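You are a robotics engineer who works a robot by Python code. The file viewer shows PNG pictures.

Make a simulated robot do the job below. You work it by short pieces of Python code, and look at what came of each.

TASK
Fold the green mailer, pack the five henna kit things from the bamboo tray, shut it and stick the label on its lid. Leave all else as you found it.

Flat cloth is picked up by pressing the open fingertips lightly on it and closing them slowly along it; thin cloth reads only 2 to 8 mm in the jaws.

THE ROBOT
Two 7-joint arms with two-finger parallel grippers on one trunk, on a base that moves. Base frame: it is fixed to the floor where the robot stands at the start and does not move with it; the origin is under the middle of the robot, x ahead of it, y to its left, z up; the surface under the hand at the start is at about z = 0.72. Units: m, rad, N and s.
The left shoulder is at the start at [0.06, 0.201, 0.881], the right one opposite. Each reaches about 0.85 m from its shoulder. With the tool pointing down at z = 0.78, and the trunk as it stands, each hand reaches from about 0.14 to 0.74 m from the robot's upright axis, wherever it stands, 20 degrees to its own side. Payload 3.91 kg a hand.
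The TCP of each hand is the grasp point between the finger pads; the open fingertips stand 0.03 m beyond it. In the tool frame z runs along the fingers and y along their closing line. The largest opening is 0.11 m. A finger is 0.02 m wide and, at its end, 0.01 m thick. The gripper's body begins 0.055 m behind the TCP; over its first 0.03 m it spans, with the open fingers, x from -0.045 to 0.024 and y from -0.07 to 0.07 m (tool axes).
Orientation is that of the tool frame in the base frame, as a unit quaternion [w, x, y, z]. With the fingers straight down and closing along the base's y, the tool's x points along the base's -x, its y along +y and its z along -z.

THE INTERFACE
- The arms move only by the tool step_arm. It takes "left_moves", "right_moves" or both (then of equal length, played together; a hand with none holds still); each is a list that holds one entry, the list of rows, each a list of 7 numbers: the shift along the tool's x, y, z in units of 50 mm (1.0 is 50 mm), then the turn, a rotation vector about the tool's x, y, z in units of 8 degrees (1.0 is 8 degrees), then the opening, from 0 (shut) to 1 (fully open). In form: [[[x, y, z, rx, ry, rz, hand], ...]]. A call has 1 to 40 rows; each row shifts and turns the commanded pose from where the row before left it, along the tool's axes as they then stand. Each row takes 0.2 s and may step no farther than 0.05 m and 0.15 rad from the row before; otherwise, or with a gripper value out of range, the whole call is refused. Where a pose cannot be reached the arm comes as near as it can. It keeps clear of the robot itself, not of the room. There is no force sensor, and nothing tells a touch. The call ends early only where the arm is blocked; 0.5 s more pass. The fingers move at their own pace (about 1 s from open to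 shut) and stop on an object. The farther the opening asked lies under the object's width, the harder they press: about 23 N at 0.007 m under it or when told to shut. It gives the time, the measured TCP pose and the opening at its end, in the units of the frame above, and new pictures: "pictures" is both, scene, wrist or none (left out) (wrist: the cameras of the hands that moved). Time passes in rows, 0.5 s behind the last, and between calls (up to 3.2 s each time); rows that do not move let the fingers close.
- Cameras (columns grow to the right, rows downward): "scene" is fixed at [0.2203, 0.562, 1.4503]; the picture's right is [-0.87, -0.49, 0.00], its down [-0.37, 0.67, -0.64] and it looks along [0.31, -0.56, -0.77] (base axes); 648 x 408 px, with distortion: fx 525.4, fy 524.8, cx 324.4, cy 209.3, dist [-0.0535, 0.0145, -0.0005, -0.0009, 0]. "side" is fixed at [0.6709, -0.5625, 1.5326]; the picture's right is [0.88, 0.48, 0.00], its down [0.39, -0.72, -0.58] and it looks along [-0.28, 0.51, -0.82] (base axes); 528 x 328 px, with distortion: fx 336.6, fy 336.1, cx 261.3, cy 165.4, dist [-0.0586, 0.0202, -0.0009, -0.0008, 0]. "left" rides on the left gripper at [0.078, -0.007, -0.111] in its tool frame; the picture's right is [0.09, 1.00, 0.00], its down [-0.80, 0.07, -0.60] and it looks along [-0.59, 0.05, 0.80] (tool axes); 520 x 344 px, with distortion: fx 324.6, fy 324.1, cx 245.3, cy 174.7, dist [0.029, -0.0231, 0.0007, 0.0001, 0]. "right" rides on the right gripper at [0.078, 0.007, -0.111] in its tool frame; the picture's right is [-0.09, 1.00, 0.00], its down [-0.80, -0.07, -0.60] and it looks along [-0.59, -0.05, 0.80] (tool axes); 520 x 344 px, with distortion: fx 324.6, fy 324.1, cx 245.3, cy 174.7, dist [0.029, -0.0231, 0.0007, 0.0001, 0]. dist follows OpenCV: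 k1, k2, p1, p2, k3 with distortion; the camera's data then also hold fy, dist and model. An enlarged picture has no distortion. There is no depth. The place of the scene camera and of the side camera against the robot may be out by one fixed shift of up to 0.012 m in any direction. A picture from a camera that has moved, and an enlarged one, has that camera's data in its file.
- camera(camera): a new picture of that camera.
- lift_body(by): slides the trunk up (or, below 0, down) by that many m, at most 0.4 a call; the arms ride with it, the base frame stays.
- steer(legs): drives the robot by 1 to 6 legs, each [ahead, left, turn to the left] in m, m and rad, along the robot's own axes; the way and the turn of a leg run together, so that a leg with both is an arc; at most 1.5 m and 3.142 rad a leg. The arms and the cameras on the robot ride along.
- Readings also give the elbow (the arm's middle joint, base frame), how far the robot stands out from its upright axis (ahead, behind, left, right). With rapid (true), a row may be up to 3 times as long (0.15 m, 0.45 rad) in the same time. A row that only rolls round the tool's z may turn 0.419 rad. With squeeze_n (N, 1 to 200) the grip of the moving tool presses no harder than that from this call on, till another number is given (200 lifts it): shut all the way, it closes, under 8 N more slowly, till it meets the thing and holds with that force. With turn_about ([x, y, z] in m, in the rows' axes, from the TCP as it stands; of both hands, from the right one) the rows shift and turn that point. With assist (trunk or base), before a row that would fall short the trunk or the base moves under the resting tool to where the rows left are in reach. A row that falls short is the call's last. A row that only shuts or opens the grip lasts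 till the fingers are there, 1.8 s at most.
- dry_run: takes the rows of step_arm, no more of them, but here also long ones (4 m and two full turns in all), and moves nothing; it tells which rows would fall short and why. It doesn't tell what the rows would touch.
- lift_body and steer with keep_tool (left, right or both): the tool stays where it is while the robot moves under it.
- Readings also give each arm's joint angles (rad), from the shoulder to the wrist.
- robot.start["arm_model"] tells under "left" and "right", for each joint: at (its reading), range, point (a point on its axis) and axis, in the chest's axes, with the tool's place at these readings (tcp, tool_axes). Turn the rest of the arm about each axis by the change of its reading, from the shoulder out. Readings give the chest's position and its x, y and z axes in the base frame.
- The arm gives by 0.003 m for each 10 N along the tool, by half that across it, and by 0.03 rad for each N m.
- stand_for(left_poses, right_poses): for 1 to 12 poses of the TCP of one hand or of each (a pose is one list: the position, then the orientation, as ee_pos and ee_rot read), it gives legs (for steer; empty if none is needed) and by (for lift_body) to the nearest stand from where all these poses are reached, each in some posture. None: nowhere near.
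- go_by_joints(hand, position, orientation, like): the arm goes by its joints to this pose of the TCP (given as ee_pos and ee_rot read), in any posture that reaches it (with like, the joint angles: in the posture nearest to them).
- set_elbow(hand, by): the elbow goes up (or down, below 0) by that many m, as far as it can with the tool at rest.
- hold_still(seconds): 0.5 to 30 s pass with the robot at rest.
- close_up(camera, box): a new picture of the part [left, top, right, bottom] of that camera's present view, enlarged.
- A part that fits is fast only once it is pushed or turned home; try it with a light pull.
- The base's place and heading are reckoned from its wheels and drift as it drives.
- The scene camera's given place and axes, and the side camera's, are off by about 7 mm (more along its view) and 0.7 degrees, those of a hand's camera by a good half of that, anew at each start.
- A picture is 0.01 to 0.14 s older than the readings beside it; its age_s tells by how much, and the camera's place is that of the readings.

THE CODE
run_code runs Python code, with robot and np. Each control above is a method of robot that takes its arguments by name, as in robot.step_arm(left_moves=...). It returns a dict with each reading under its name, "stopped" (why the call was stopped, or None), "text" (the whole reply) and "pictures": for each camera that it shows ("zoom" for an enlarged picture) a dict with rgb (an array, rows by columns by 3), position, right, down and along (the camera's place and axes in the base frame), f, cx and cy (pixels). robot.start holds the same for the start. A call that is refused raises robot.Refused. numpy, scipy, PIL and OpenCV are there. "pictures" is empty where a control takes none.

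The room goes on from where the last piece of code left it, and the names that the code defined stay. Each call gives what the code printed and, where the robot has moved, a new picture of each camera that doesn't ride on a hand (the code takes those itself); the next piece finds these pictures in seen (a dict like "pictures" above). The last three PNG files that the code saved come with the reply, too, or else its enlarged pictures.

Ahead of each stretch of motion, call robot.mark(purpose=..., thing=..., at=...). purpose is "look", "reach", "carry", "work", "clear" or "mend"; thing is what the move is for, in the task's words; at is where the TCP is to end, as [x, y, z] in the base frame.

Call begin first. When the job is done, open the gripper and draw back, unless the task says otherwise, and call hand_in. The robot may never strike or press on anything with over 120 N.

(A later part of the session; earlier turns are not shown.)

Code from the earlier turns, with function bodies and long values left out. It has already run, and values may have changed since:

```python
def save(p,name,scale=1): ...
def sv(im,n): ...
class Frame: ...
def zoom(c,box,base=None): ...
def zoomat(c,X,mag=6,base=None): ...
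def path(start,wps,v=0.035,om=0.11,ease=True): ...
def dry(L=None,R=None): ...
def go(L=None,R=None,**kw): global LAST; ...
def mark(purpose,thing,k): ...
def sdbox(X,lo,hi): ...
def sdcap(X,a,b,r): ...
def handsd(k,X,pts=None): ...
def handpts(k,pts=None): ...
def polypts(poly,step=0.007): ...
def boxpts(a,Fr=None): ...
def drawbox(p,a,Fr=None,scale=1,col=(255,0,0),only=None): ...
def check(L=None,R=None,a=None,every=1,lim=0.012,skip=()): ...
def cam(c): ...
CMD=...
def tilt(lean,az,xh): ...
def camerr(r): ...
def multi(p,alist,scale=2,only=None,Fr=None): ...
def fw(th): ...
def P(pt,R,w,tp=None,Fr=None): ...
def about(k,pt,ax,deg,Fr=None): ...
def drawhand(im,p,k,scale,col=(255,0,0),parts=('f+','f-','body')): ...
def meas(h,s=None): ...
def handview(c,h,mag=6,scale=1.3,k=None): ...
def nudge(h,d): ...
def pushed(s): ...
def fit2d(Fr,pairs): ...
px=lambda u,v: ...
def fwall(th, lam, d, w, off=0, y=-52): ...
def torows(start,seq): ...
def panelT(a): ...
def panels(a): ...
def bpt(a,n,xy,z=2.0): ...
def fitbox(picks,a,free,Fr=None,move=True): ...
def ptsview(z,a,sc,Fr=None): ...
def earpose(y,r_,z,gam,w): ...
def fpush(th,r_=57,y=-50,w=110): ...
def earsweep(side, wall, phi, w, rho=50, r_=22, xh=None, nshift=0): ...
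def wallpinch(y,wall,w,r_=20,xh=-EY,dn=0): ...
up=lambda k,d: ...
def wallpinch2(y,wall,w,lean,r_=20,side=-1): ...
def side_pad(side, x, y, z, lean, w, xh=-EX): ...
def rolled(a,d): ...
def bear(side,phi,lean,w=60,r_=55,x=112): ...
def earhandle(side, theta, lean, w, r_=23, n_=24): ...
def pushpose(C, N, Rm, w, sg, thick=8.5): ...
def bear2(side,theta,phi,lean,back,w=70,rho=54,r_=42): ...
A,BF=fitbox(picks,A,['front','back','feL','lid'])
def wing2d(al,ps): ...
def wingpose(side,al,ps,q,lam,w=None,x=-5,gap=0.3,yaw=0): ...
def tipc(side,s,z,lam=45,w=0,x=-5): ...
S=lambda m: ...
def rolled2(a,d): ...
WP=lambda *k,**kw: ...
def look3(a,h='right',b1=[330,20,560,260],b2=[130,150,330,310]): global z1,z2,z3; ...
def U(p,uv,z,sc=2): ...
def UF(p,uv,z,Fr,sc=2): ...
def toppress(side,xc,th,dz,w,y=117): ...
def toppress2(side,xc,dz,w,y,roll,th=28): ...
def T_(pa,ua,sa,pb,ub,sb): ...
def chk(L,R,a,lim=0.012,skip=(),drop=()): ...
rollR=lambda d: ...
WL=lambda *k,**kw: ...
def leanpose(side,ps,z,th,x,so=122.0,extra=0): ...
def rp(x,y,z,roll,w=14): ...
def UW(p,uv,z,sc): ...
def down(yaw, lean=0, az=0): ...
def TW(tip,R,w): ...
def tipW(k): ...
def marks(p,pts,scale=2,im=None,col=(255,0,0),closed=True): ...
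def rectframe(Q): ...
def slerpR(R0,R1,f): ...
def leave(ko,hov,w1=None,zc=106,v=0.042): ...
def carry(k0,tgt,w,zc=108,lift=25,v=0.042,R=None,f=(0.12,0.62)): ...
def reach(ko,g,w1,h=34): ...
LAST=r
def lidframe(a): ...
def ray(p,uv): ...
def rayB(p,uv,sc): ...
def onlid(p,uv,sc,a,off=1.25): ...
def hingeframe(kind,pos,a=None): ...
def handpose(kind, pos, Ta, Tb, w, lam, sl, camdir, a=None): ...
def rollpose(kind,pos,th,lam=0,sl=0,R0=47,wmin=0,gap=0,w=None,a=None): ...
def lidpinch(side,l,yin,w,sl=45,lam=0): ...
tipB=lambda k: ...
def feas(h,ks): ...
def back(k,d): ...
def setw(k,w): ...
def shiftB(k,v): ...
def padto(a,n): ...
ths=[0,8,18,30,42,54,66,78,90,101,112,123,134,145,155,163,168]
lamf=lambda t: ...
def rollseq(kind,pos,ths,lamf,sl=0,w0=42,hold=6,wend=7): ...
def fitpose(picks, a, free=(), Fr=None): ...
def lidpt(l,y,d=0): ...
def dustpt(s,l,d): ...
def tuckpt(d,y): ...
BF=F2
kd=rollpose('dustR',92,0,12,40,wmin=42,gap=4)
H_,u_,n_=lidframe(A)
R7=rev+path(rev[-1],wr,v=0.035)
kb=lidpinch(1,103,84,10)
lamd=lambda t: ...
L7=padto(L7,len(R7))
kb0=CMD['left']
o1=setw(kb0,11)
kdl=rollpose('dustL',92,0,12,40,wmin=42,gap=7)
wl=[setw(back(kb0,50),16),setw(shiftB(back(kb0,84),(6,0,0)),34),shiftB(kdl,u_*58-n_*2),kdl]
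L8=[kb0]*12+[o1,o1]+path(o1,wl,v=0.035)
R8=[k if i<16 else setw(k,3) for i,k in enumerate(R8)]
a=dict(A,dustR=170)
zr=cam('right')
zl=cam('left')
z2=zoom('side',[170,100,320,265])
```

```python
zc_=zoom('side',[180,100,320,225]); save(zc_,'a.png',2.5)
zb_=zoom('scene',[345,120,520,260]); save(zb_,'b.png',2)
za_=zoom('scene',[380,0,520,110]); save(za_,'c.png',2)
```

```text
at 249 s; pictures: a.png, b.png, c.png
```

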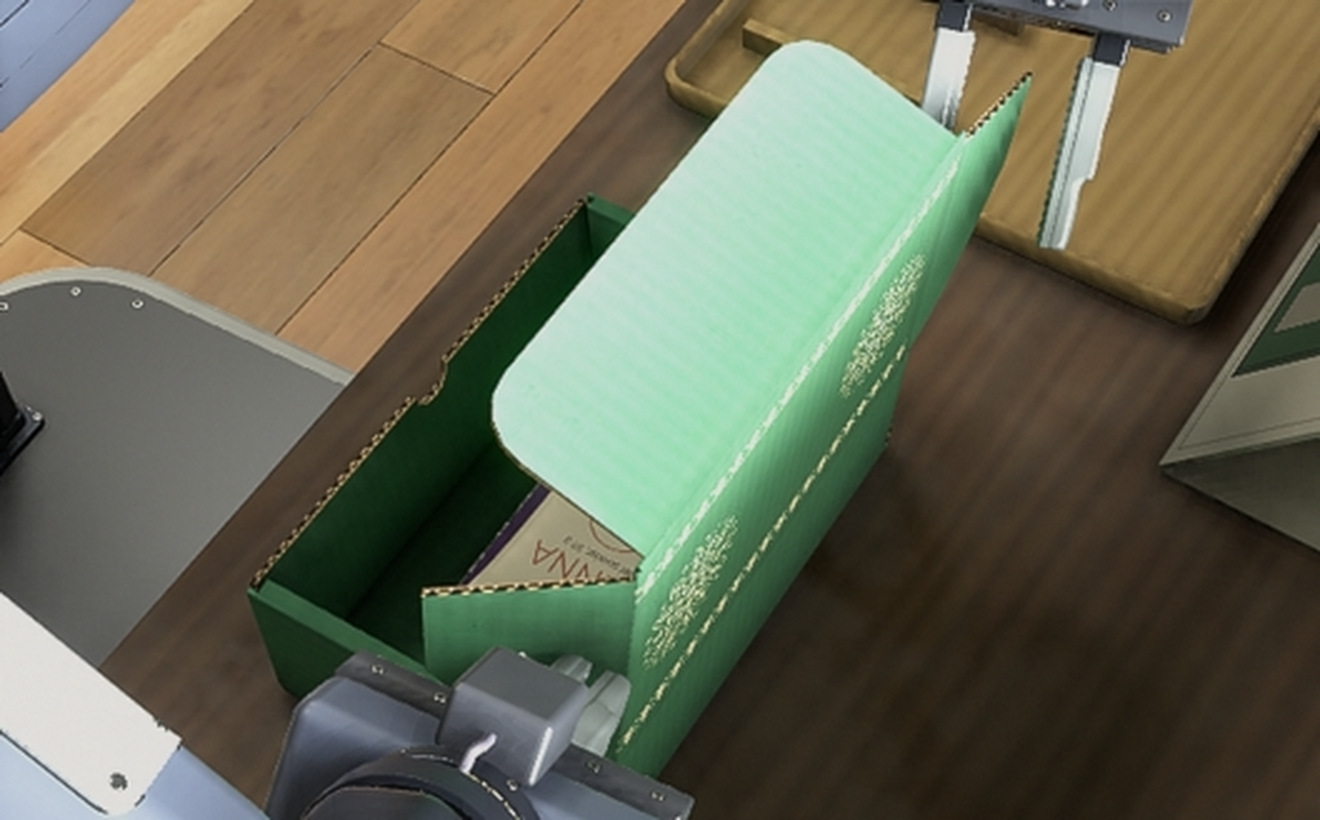

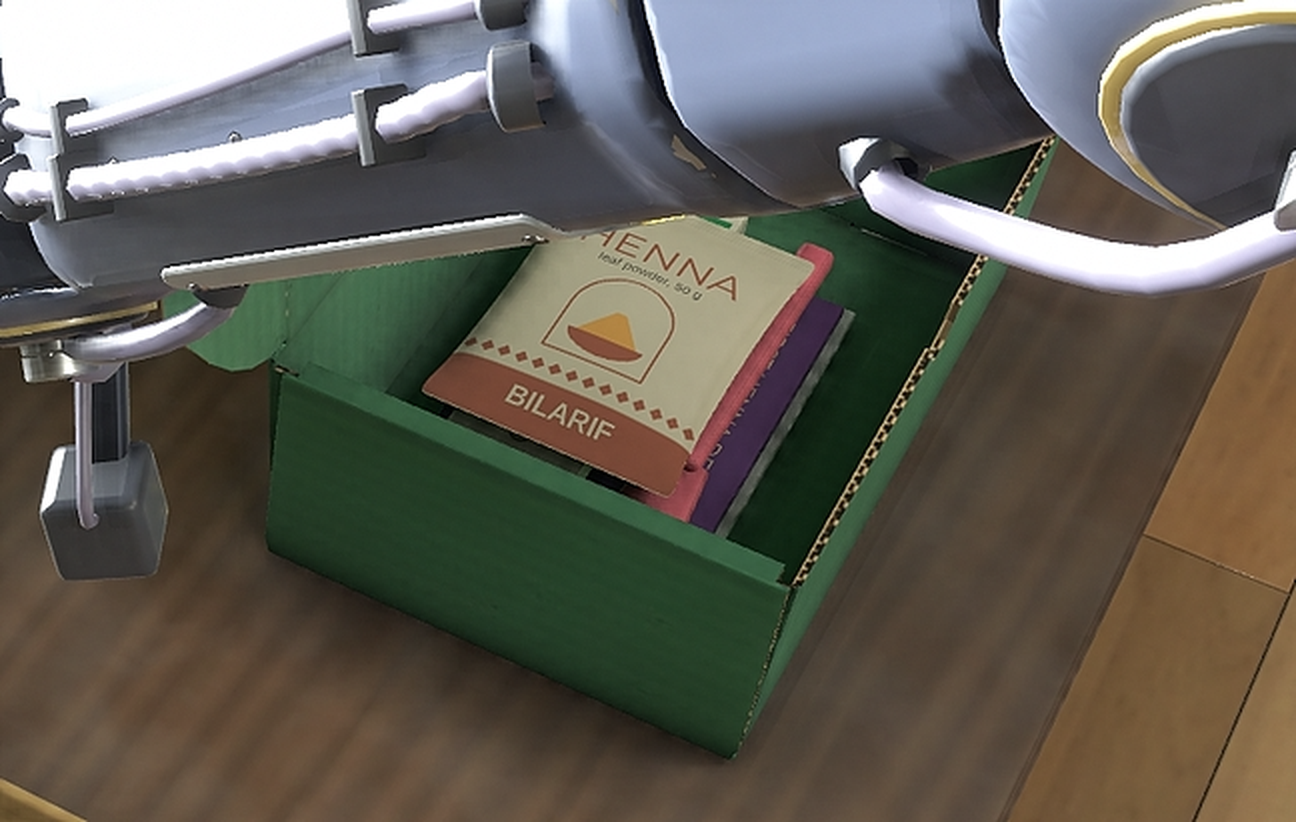

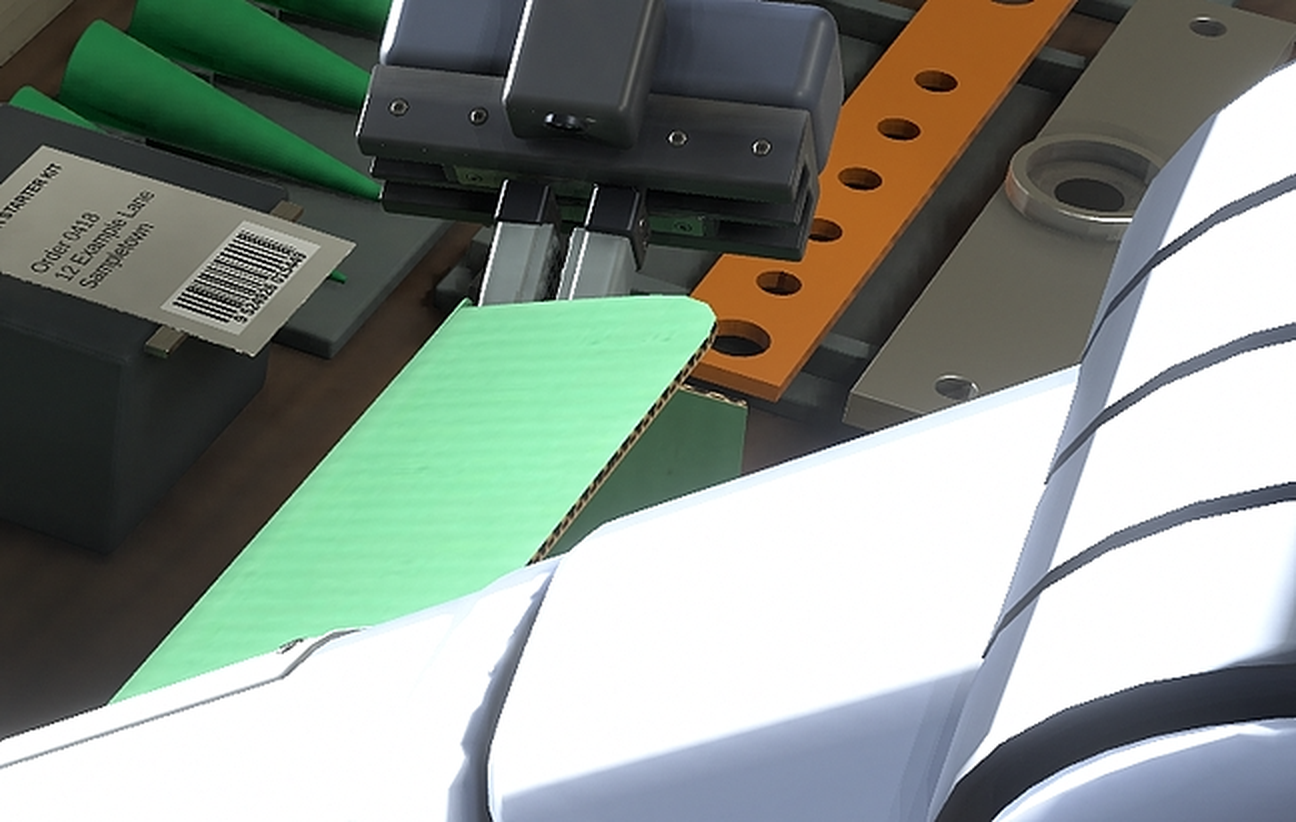

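```python
picks=[(zc_,2.5,(-78.7,-121.5,79.5),(248,594)),(zc_,2.5,(-78.7,119,79),(590,195)),(zc_,2.5,(78,121.2,1),(889,446)),(zc_,2.5,dustpt(-1,120.5,68.8),(425,594)),(zc_,2.5,dustpt(-1,145,0),(636,576)),(zc_,2.5,dustpt(1,120.5,68.8),(1029,74)),(zc_,2.5,dustpt(1,145,0),(968,135)),
       (zb_,2,(78,121.2,1),(267,549)),(zb_,2,(-78,121.2,1),(733,758)),(zb_,2,(-78.7,121.5,79.5),(790,591)),(za_,2,lidpt(152,-109.5),(467,300)),(za_,2,dustpt(-1,120.5,68.8),(746,403)),(za_,2,tuckpt(72,-86),(714,338))]
F0=Frame(BF.o[0]+0.025,BF.o[1]+0.05,-5)
F3,a3=fitpose(picks,dict(A,dustR=60,dustL=0,tuck=85),('lid','dustR','dustL','tuck'),F0); print(F3.o,np.degrees(F3.a),{k:round(float(v),1) for k,v in a3.items()})
sv(drawbox(zc_,a3,F3,scale=2.5),'a.png'); sv(drawbox(zl,a3,F3,scale=2),'b.png'); sv(drawbox(zr,a3,F3,scale=2),'c.png')
for h in ('left','right'): print(h,np.round(F3.l(tipW(CMD[h]))*1000,1))
```

```text
[-12.67   8.95   2.7   -0.6    1.93  -0.15  -7.8 ] [ 0.3 -3.8 -3.8  0.3 -2.2 -5.  -1.9 -1.9  3.5  1.2  2.4 -4.7 -6.9  5.2 -0.5 -1.3 -1.3 -1.3 -3.7 -0.5 -1.  -0.6 -1.2 -1.8  1.8 -0.2]
[ 0.3664 -0.1413  0.718 ] -2.304340538851274 {'front': 89.0, 'feR': 90.0, 'feL': 90.0, 'beR': 90.0, 'back': 85.0, 'lid': -1.8, 'beL': 90.0, 'outR': 90.0, 'inR': 180.0, 'outL': 90.0, 'inL': 180.0, 'tuck': 77.2, 'dustR': 61.9, 'dustL': -0.1}
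left [107.9 123.9 159.2]
right [  88.8 -124.7  164.7]
at 249 s; pictures: a.png, b.png, c.png
```

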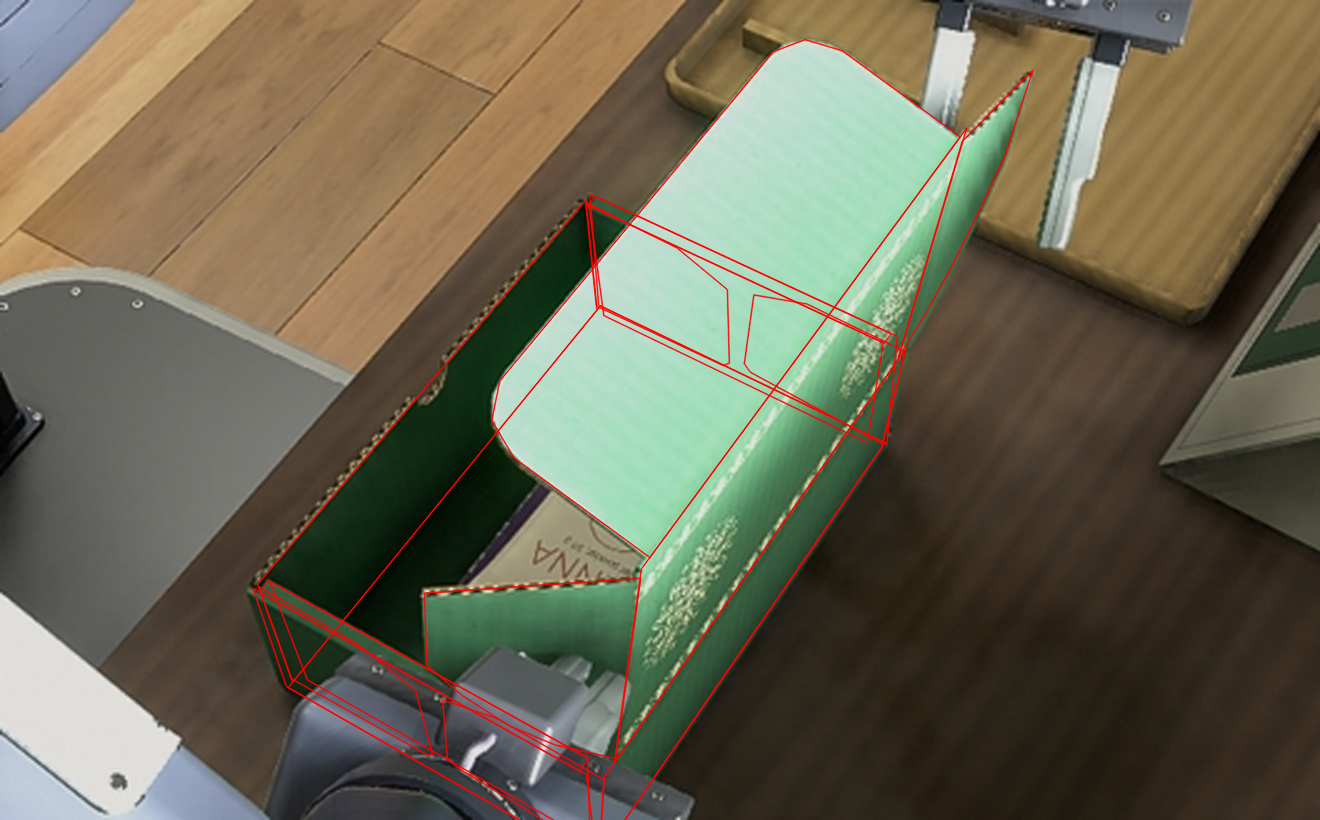

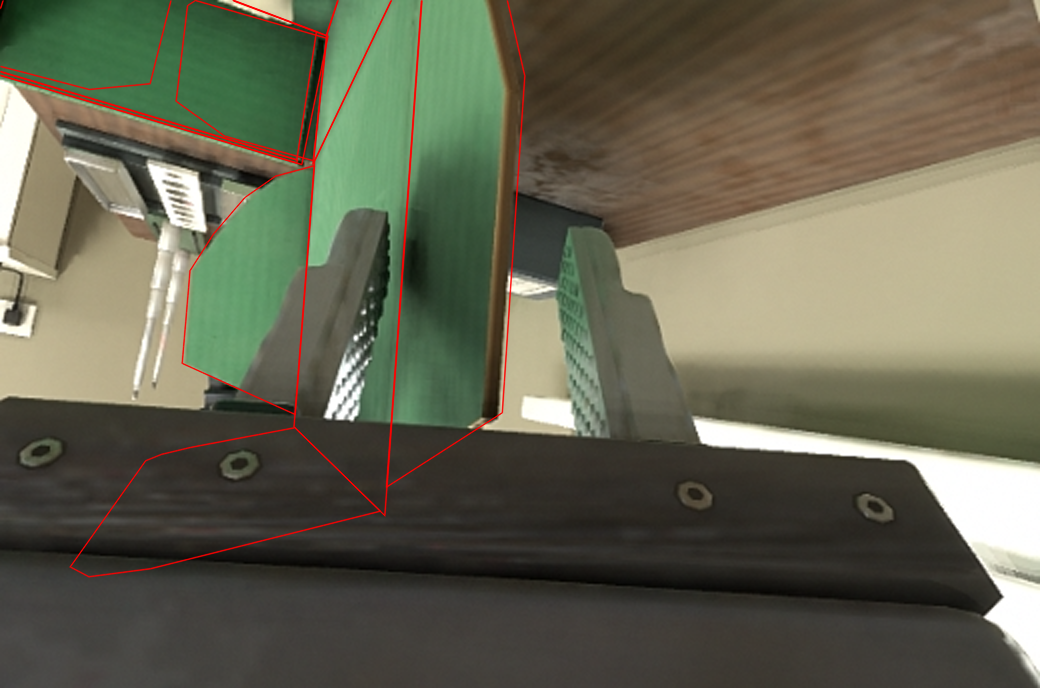

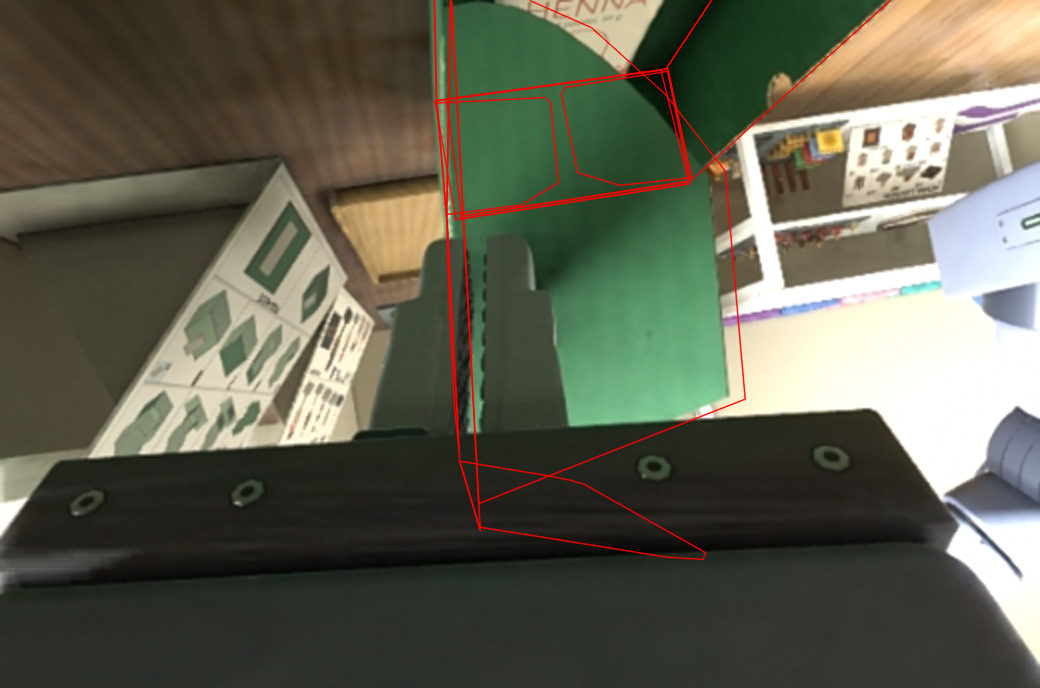

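```python
BF=F3; A.update(lid=-1.8,tuck=77,dustR=62,dustL=0); H_,u_,n_=lidframe(A)
kb=lidpinch(1,103,84,26)
L9=path(CMD['left'],[setw(back(kb,14),34),kb],v=0.018); L9+=[setw(kb,0)]
r0=CMD['right']; k50=rollpose('dustR',92,58,8,40,wmin=46,gap=3)
R9=path(r0,[setw(shiftB(r0,(0,-18,0)),20),k50],v=0.018); n=max(len(L9),len(R9)); R9=[r0]*0+padto(R9,n); L9=padto(L9,n)
L9+=[L9[-1]]; R9+=[R9[-1]]
print([tipB(k).round().tolist() for k in L9],[tipB(k).round().tolist() for k in R9])
check(L9,R9,A,1,0.008)
mark('mend','lid of the green mailer',kb)
go(L9,R9)
zr=cam('right'); sv(drawbox(zr,A,scale=2),'a.png')
zl=cam('left'); sv(drawbox(zl,A,scale=2),'b.png')
z2=zoom('side',[180,100,320,225]); sv(drawbox(z2,A,scale=2.5),'c.png')
```

```text
[[106.0, 121.0, 167.0], [102.0, 115.0, 175.0], [99.0, 108.0, 182.0], [96.0, 100.0, 185.0], [95.0, 90.0, 176.0], [95.0, 90.0, 176.0], [95.0, 90.0, 176.0]] [[89.0, -142.0, 165.0], [88.0, -144.0, 165.0], [88.0, -146.0, 165.0], [87.0, -146.0, 165.0], [87.0, -146.0, 165.0], [87.0, -146.0, 165.0], [87.0, -146.0, 165.0]]
rows 7 joint margin {'left': [np.float64(0.86), 6, 3], 'right': [np.float64(0.59), 6, 0]} end q {'left': [0.0, 1.06, 0.04, 1.13, 0.45, 1.11, -1.76], 'right': [0.45, 0.91, 0.15, 1.26, 0.43, 1.14, -1.92]}
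  near: left/F-/dustL -0.0@5, left/f-/lid -0.0@5, left/F-/lid -0.0@5, left/F+/dustL -0.0@5, left/F+/lid -0.0@5, left/f+/lid 0.0@5, left/f-/dustL 0.5@5, left/f+/dustL 0.5@5, right/f+/dustR 6.3@3
left tip(box mm) [ 96.   91.3 179.5] err mm [0.5 0.7 2.8] err deg [-0.2 -0.2 -0.1] w 2.7 q [ 0.01  1.05  0.04  1.13  0.45  1.12 -1.76]
right tip(box mm) [  87.2 -146.5  164.9] err mm [ 0.1  0.8 -1.2] err deg [0.4 0.2 0.3] w 45.9 q [ 0.45  0.91  0.14  1.26  0.44  1.14 -1.92]
t 251.1 stopped None chest z 1.0705
at 251 s; pictures: scene, side, a.png, b.png, c.png
```

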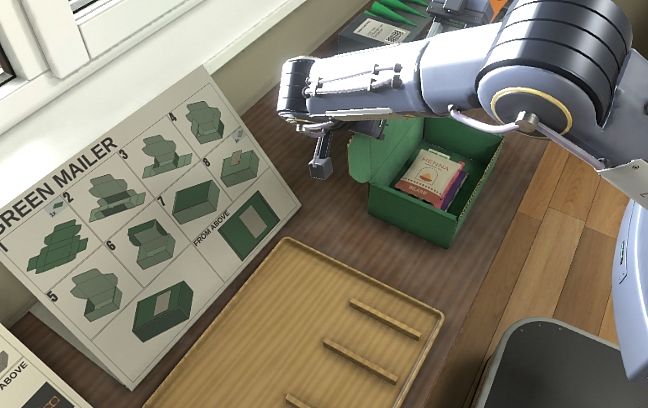

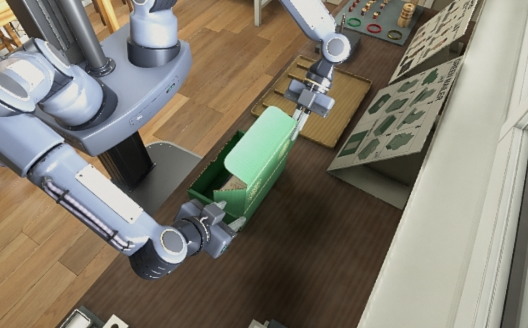

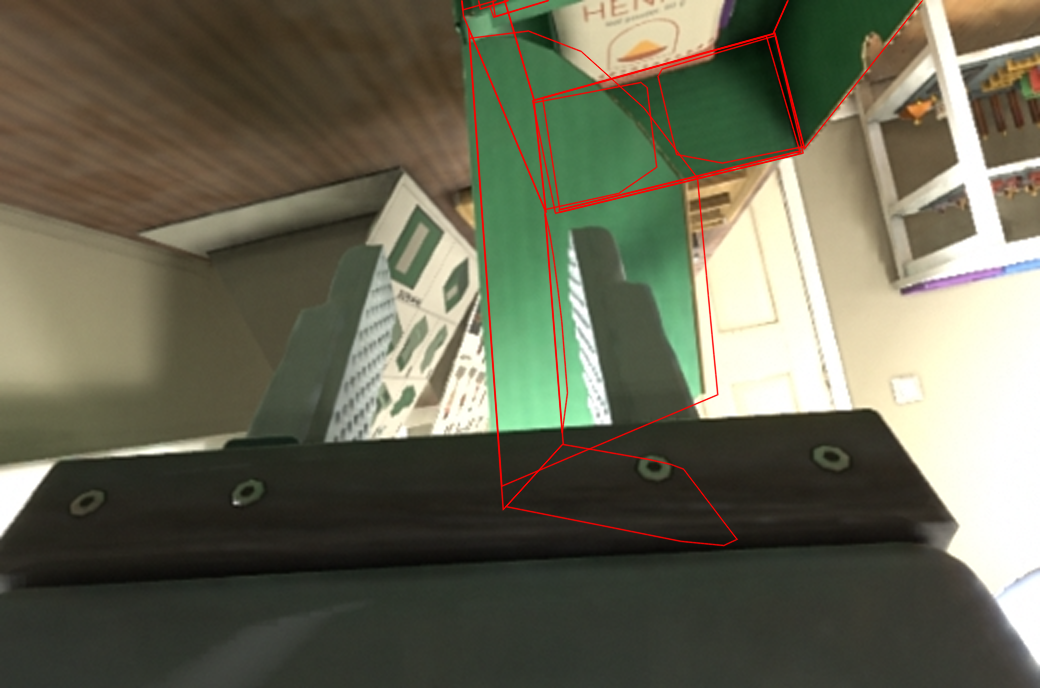

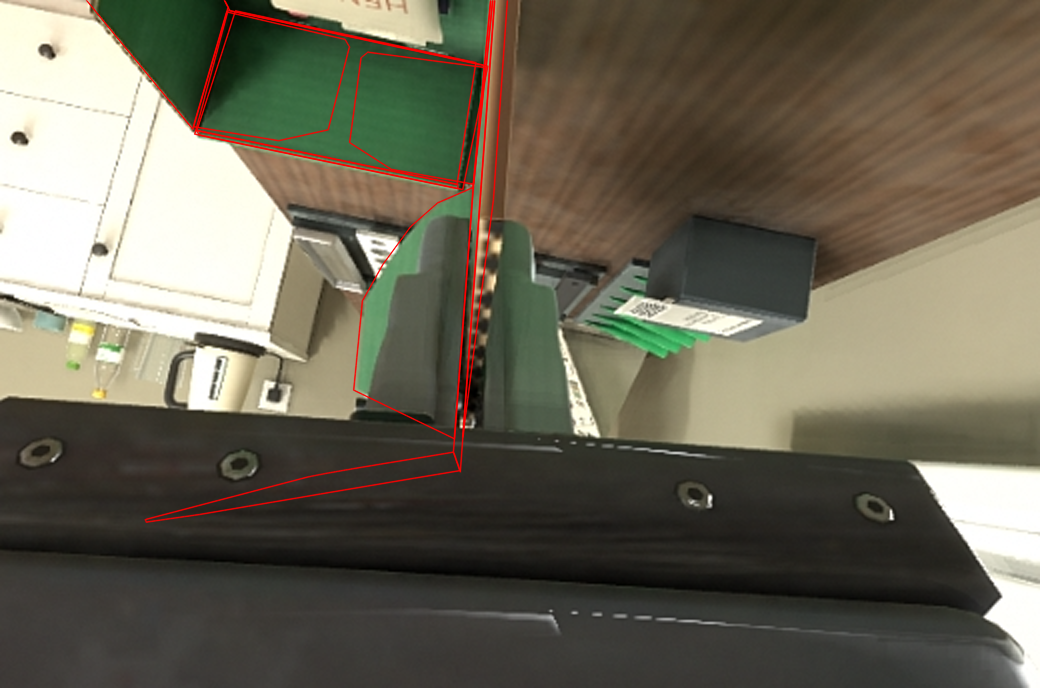

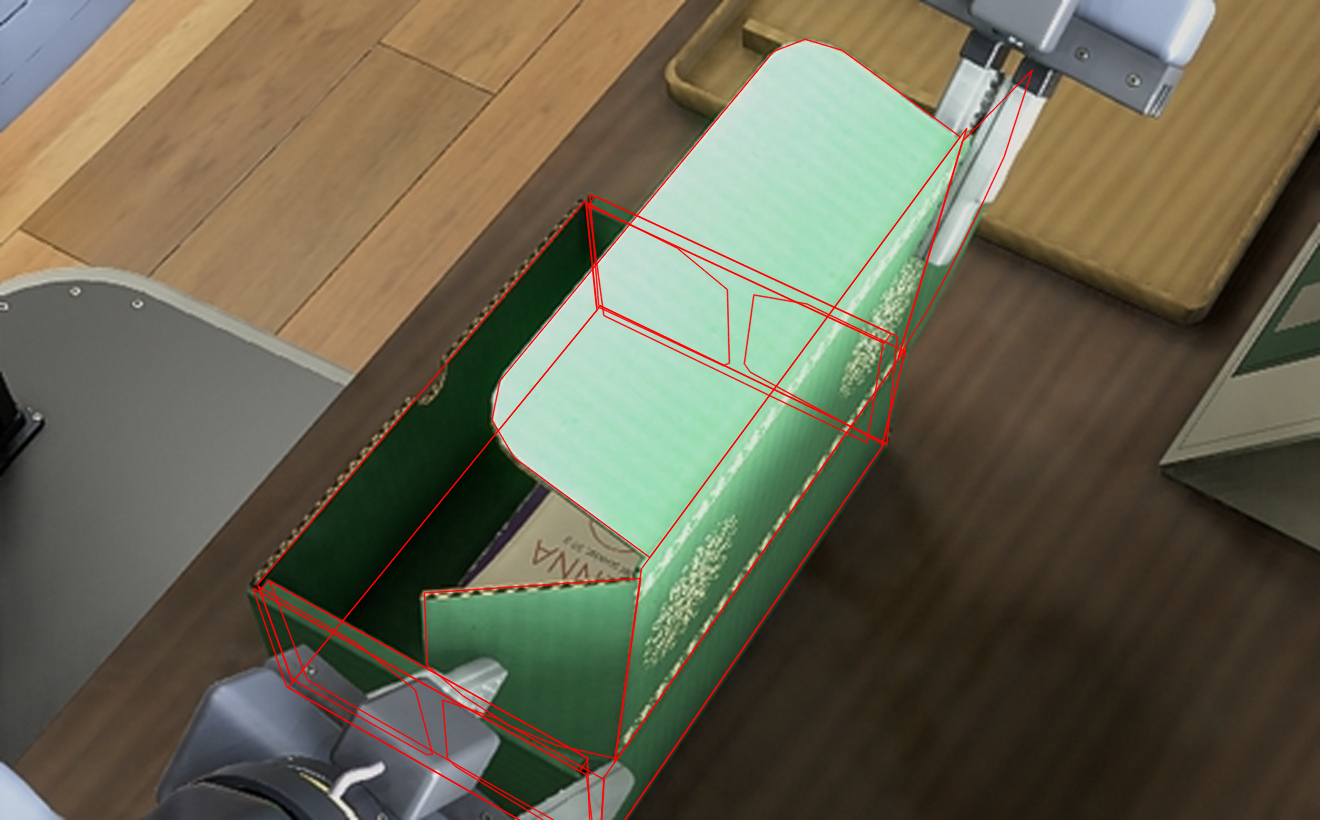

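```python
import inspect
ps=cam('scene'); pd=cam('side'); pr=cam('right'); pl=cam('left')
save(ps,'a.png',2); save(pd,'b.png',2); save(pr,'c.png',2)
```

```text
at 251 s; pictures: a.png, b.png, c.png
```

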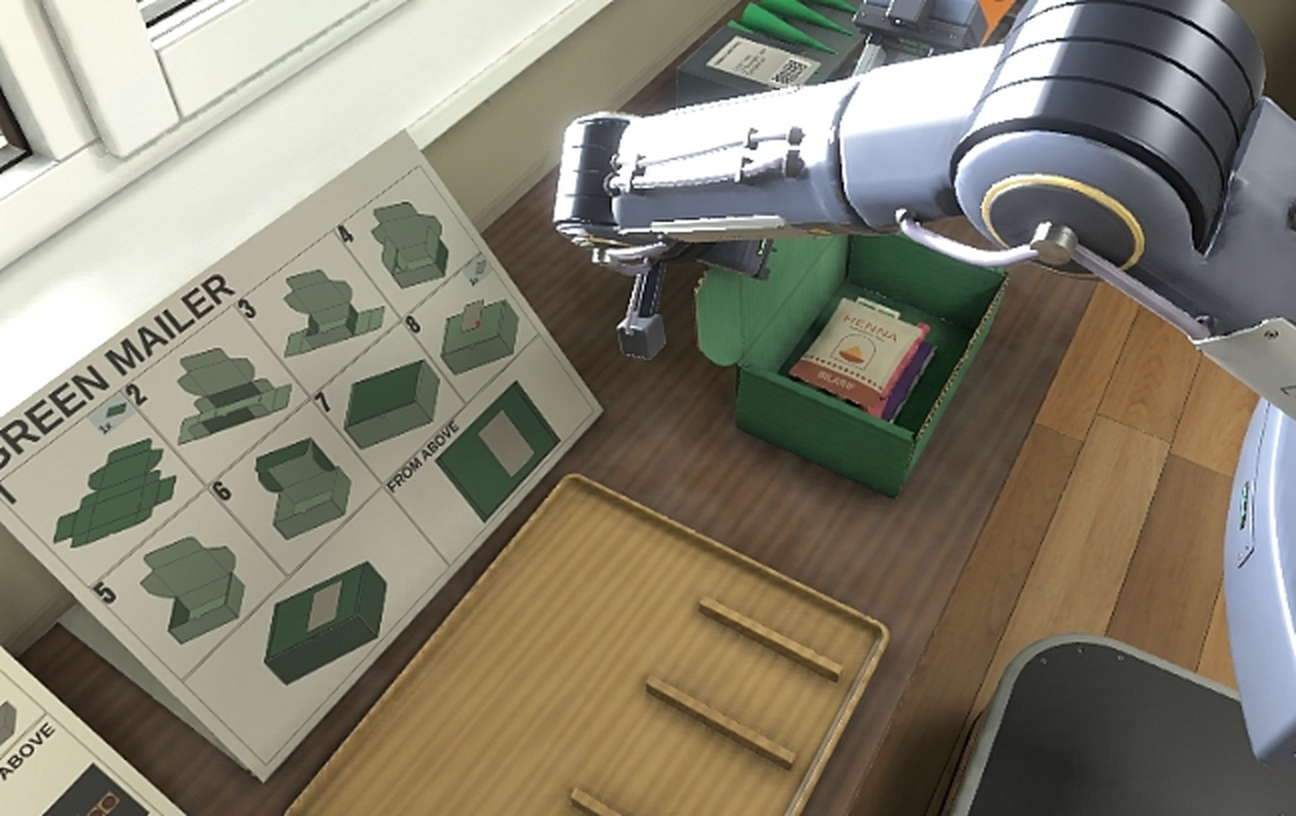

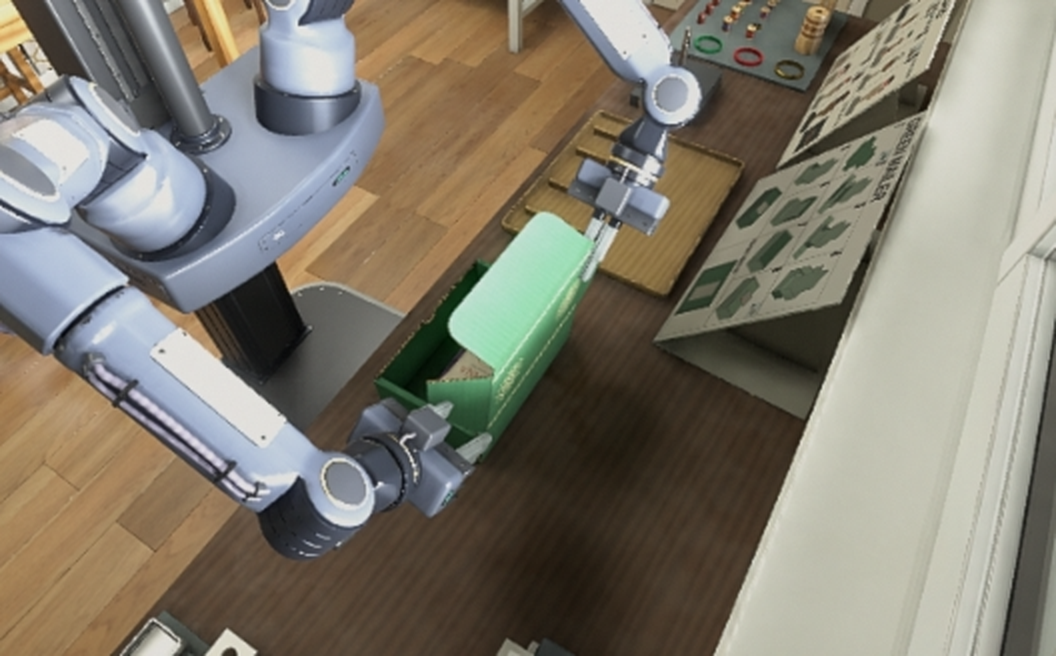

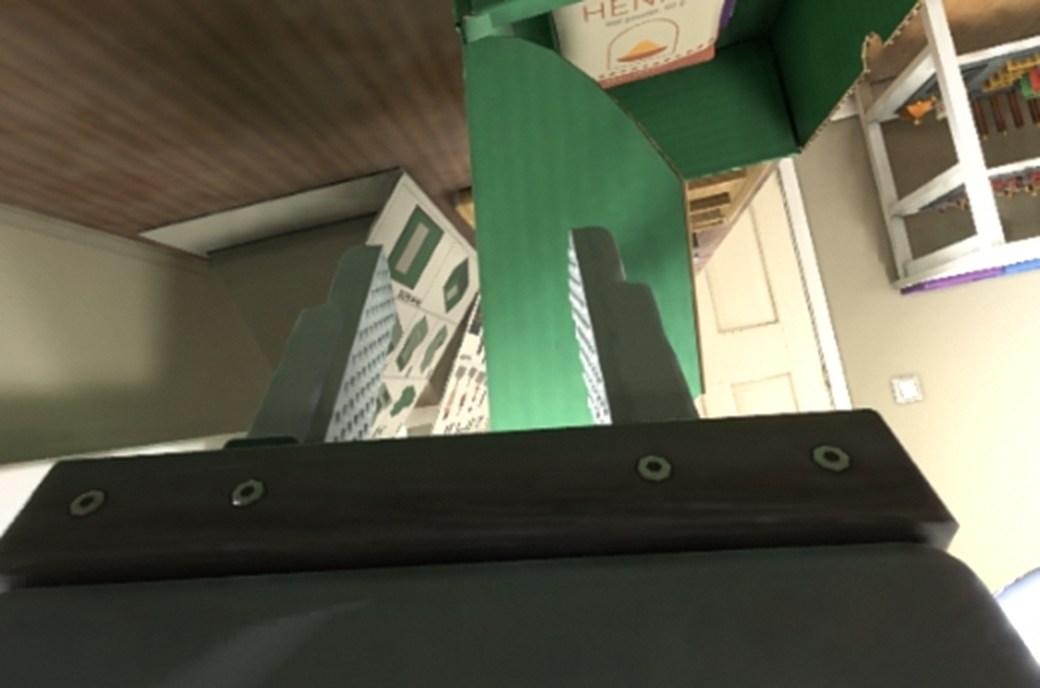

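```python
tl=[66,78,90,101,112,123,134,145,155,163,168]
Rr=rollseq('dustR',92,tl,lamd,sl=40,w0=46,hold=5,wend=3)
prev=CMD['right']
for t,k in zip(tl+[168]*5,Rr):
    print(t,tipB(k),round(k[2]*1000,1),round(np.linalg.norm(k[0]-prev[0])*1000,1)); prev=k
As=[dict(A,dustR=t) for t in tl+[168]*5]
check(None,Rr,As,1,0.008)
print(LAST.keys())
```

```text
66 [  82.6 -137.8  165.6] 46.0 9.6
78 [  79.7 -127.8  165.9] 46.0 10.2
90 [  78.6 -117.7  166.1] 46.0 10.1
101 [  76.1 -109.1  166.4] 39.8 8.7
112 [  77.1 -101.5  166.2] 37.8 7.8
123 [ 78.7 -94.9 166. ] 32.4 6.8
134 [ 80.8 -89.  165.8] 27.5 6.3
145 [ 83.5 -84.1 165.5] 22.0 5.6
155 [ 86.3 -80.5 165.1] 16.7 4.5
163 [ 88.8 -78.5 164.8] 8.6 3.2
168 [ 90.4 -77.5 164.7] 3.0 1.9
168 [ 90.4 -77.5 164.7] 3.0 0.0
168 [ 90.4 -77.5 164.7] 3.0 0.0
168 [ 90.4 -77.5 164.7] 3.0 0.0
168 [ 90.4 -77.5 164.7] 3.0 0.0
168 [ 90.4 -77.5 164.7] 3.0 0.0
rows 16 joint margin {'left': [np.float64(0.89), 6, 0], 'right': [np.float64(0.83), 6, 4]} end q {'left': [0.01, 1.06, 0.04, 1.13, 0.45, 1.11, -1.76], 'right': [0.34, 0.99, 0.18, 1.2, 0.39, 1.16, -1.89]}
  near: right/F-/lid -2.1@10, right/f-/lid -2.1@10, right/F-/dustR -2.1@10, right/f+/dustR -1.7@10, left/F-/dustL -0.0@0, left/f-/lid -0.0@0, left/F-/lid -0.0@0, left/F+/dustL -0.0@0, left/F+/lid -0.0@0, left/f+/lid 0.0@0, right/F+/dustR 0.3@10, left/f+/dustL 0.5@0, left/f-/dustL 0.5@0, right/f-/dustR 0.5@10, right/f+/lid 5.1@10, right/F+/lid 5.1@10
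dict_keys(['stopped', 'text', 'time', 'left_ee_pos', 'left_ee_rot', 'left_width', 'left_joint angles', 'left_elbow', 'right_ee_pos', 'right_ee_rot', 'right_width', 'right_joint angles', 'right_elbow', "left joints allow a turn about the tool's z of", "right joints allow a turn about the tool's z of", 'trunk travel left (down, up)', 'robot x, y, heading', 'stands out', 'chest position', 'chest axes', 'pictures'])
at 251 s; pictures: none, as the robot has not moved
```

```python
mark('work','green mailer: crease the right dust flap',Rr[-1])
r=go(None,Rr)
pd=cam('side'); pr=cam('right'); ps=cam('scene')
save(pd,'b.png',2); save(pr,'c.png',2)
z=zoomat('scene',BF.w(np.array([0.0,0.05,0.08])),3); save(z,'a.png',1)
```

```text
left tip(box mm) [ 96.4  92.4 179.7] err mm [1.1 1.8 3. ] err deg [-0.2 -0.1 -0.3] w 2.7 q [ 0.01  1.05  0.04  1.13  0.45  1.12 -1.76]
right tip(box mm) [ 90.6 -78.8 165.9] err mm [ 0.3 -0.1  0.2] err deg [0.1 0.  0.5] w 6.6 q [ 0.32  0.99  0.15  1.2   0.41  1.17 -1.9 ]
t 254.4 stopped None chest z 1.0705
at 254 s; pictures: scene, side, b.png, c.png, a.png
```

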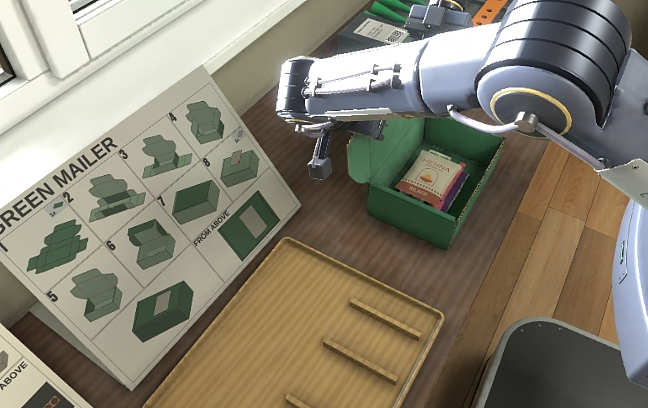

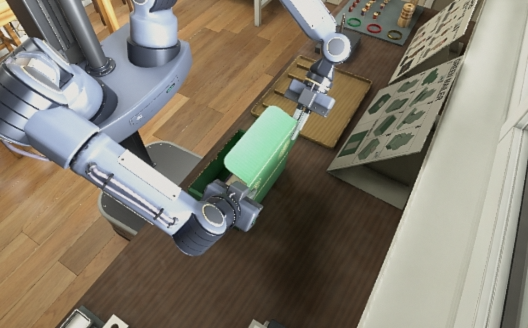

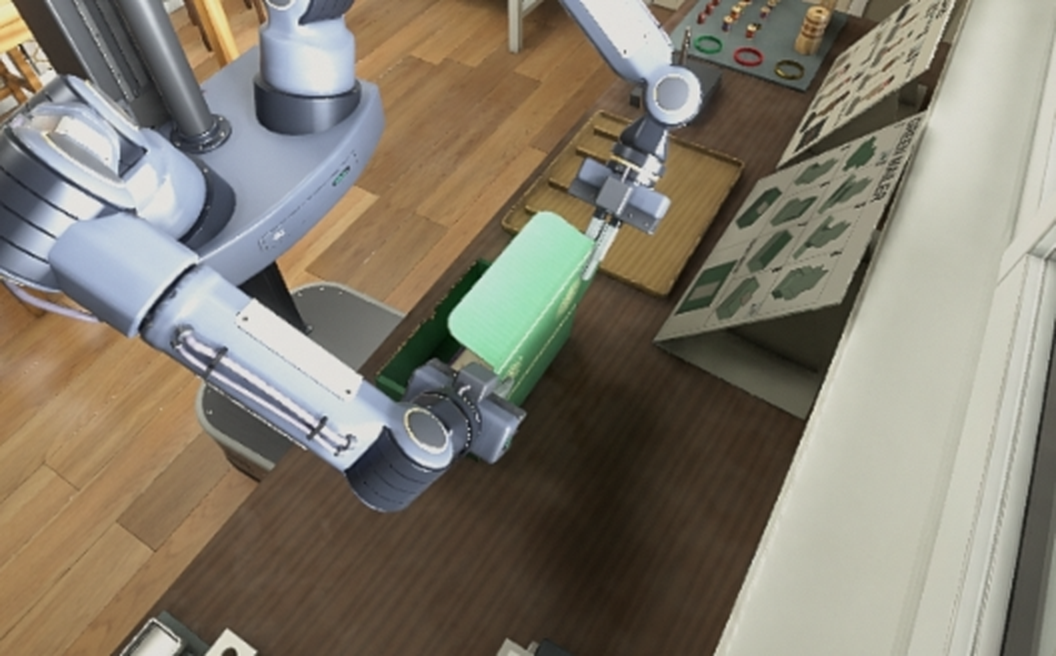

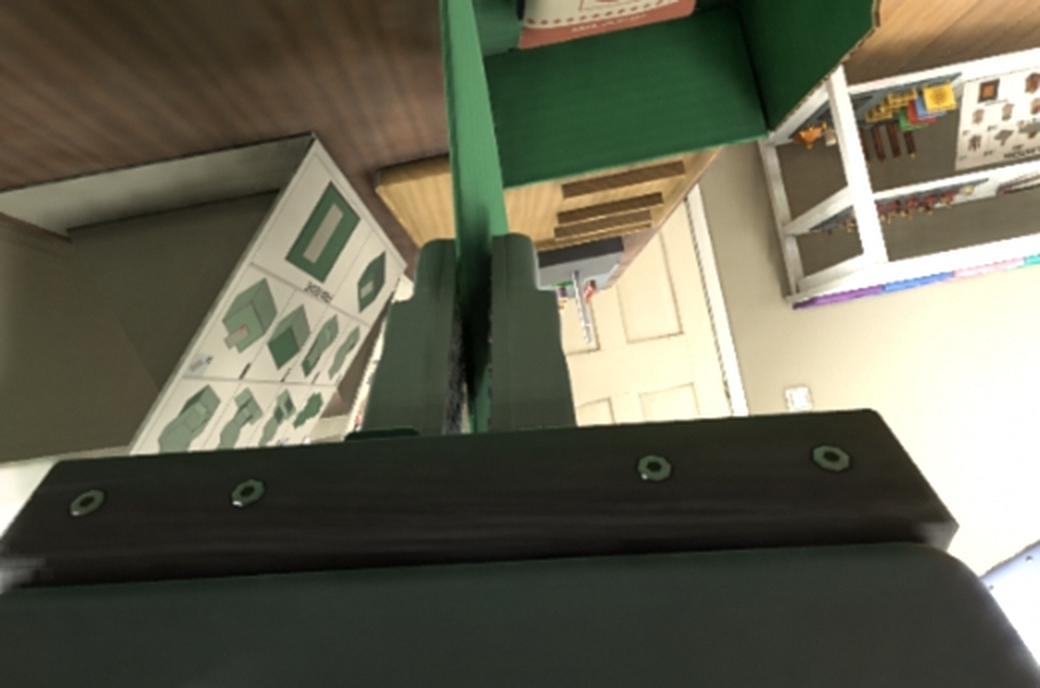

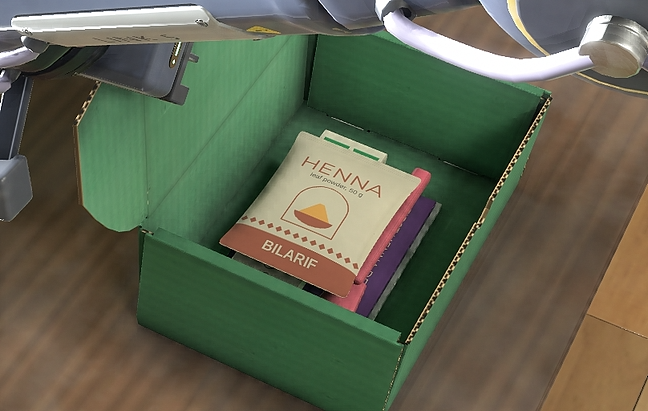

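```python
A['dustR']=172
H_,u_,n_=lidframe(A)
kL0=CMD['left']
kdl=rollpose('dustL',92,0,12,40,wmin=42,gap=7)
print(tipB(kL0),tipB(kdl))
op=[setw(kL0,30)]
w1=setw(back(kL0,40),42); w2=setw(back(kL0,85),42)
w3=shiftB(kdl,u_*58-n_*2)
print(tipB(w1),tipB(w2),tipB(w3))
Lp=path(op[-1],[w1,w2,w3,kdl],v=0.022)
for k in Lp: print(tipB(k),round(k[2]*1000))
check(Lp,None,A,1,0.012)
```

```text
[ 95.3  89.7 175.6] [141.4 166.6 158.6]
[ 98.7 117.9 203.7] [102.4 149.8 235.3] [150.3 166.6 215.9]
[ 96.9 102.6 188.5] 36
[ 98.9 120.2 206. ] 42
[100.2 136.9 225.3] 42
[102.7 150.3 235.3] 42
[123.7 159.7 230.4] 42
[148.2 166.  219.7] 42
[149.1 166.7 202.5] 42
[145.  166.6 175.7] 42
[141.4 166.6 158.6] 42
rows 9 joint margin {'left': [np.float64(0.7), 6, 3], 'right': [np.float64(0.84), 6, 8]} end q {'left': [0.17, 1.1, 0.05, 1.02, 0.52, 1.1, -1.76], 'right': [0.32, 0.99, 0.15, 1.2, 0.41, 1.17, -1.9]}
  near: right/F-/lid -2.1@0, right/F-/dustR -2.1@0, right/f-/lid -2.1@0, right/f-/dustR 0.1@0, right/f+/dustR 0.6@0, right/F+/dustR 1.9@0, right/f+/lid 5.1@0, right/F+/lid 5.1@0, left/F-/dustL 8.3@8
at 254 s; pictures: none, as the robot has not moved
```

```python
mark('reach','green mailer: left dust flap',kdl)
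r=go(op+Lp,None)
pl=cam('left'); pd=cam('side')
sv(drawbox(pl,A,scale=2),'a.png')
z=zoomat('side',BF.w(np.array([0.08,0.1,0.15])),4); sv(drawbox(z,A,scale=2),'b.png')
```

```text
left tip(box mm) [143.1 168.6 162.4] err mm [1.7 1.  2.7] err deg [-0.2 -0.1  0.1] w 41.6 q [ 0.16  1.09  0.04  1.03  0.54  1.1  -1.78]
right tip(box mm) [ 89.5 -77.4 164.6] err mm [-0.7  1.2 -1.2] err deg [0.4 0.2 0.4] w 6.6 q [ 0.32  0.99  0.15  1.2   0.42  1.17 -1.91]
t 257.3 stopped None chest z 1.0711
at 257 s; pictures: scene, side, a.png, b.png
```

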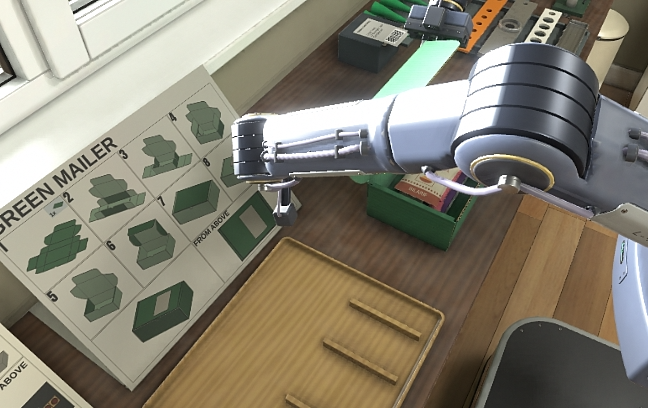

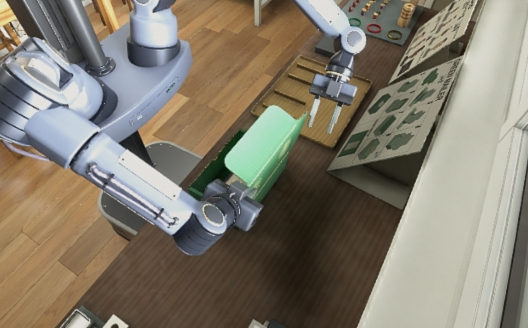

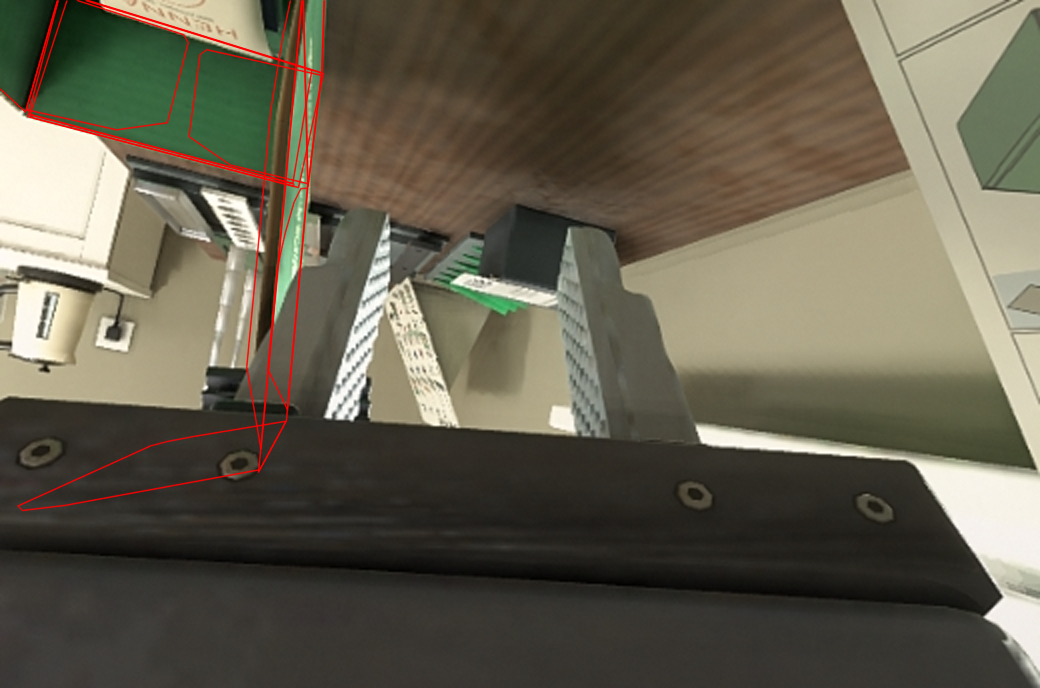

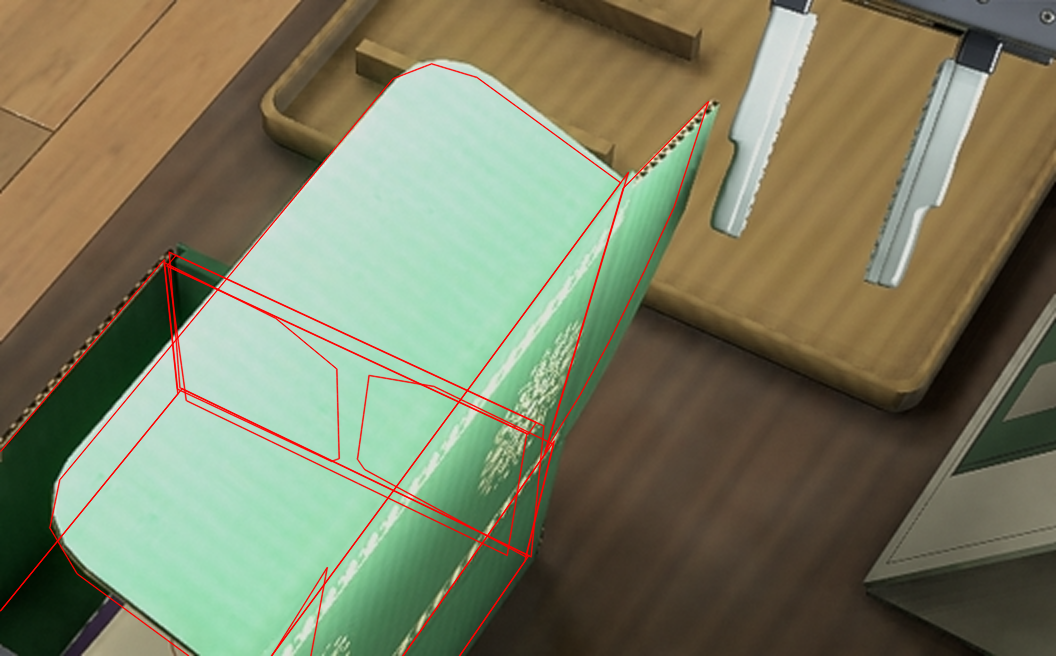

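```python
Lr=rollseq('dustL',92,ths,lamd,sl=40,hold=5,wend=3)
Rh=[setw(CMD['right'],0)]*len(Lr)
As=[dict(A,dustL=t) for t in ths+[168]*5]
print(chk(Lr,Rh,As,0.006,drop=('right/',)))
mark('work','green mailer: crease the left dust flap',Lr[-1])
r=go(Lr,Rh)
A['dustL']=172
pl=cam('left'); pd=cam('side'); ps=cam('scene')
sv(drawbox(pl,A,scale=2),'a.png')
z=zoomat('side',BF.w(np.array([0.04,0.0,0.12])),2.5); sv(drawbox(z,A,scale=2),'b.png')
z=zoomat('scene',BF.w(np.array([0.04,0.0,0.08])),2.5); sv(drawbox(z,A,scale=2),'c.png')
```

```text
['left/f+/lid -2.1@16', 'left/F+/lid -2.1@16', 'left/F+/dustL -2.1@16', 'left/f-/dustL -1.7@16', 'left/F-/dustL 0.3@16', 'left/f+/dustL 0.5@16', 'left/f-/lid 5.1@16', 'left/F-/lid 5.1@16']
left tip(box mm) [ 91.1  82.6 170. ] err mm [0.7 3.8 4.4] err deg [ 0.2 -0.3 -0.5] w 6.6 q [ 0.06  1.08  0.09  1.16  0.5   1.09 -1.83]
right tip(box mm) [ 91.9 -80.1 165.7] err mm [ 1.8 -1.5 -0.1] err deg [0.2 0.2 0.6] w 6.7 q [ 0.32  0.99  0.14  1.19  0.41  1.18 -1.91]
t 261.8 stopped None chest z 1.0707
at 262 s; pictures: scene, side, a.png, b.png, c.png
```

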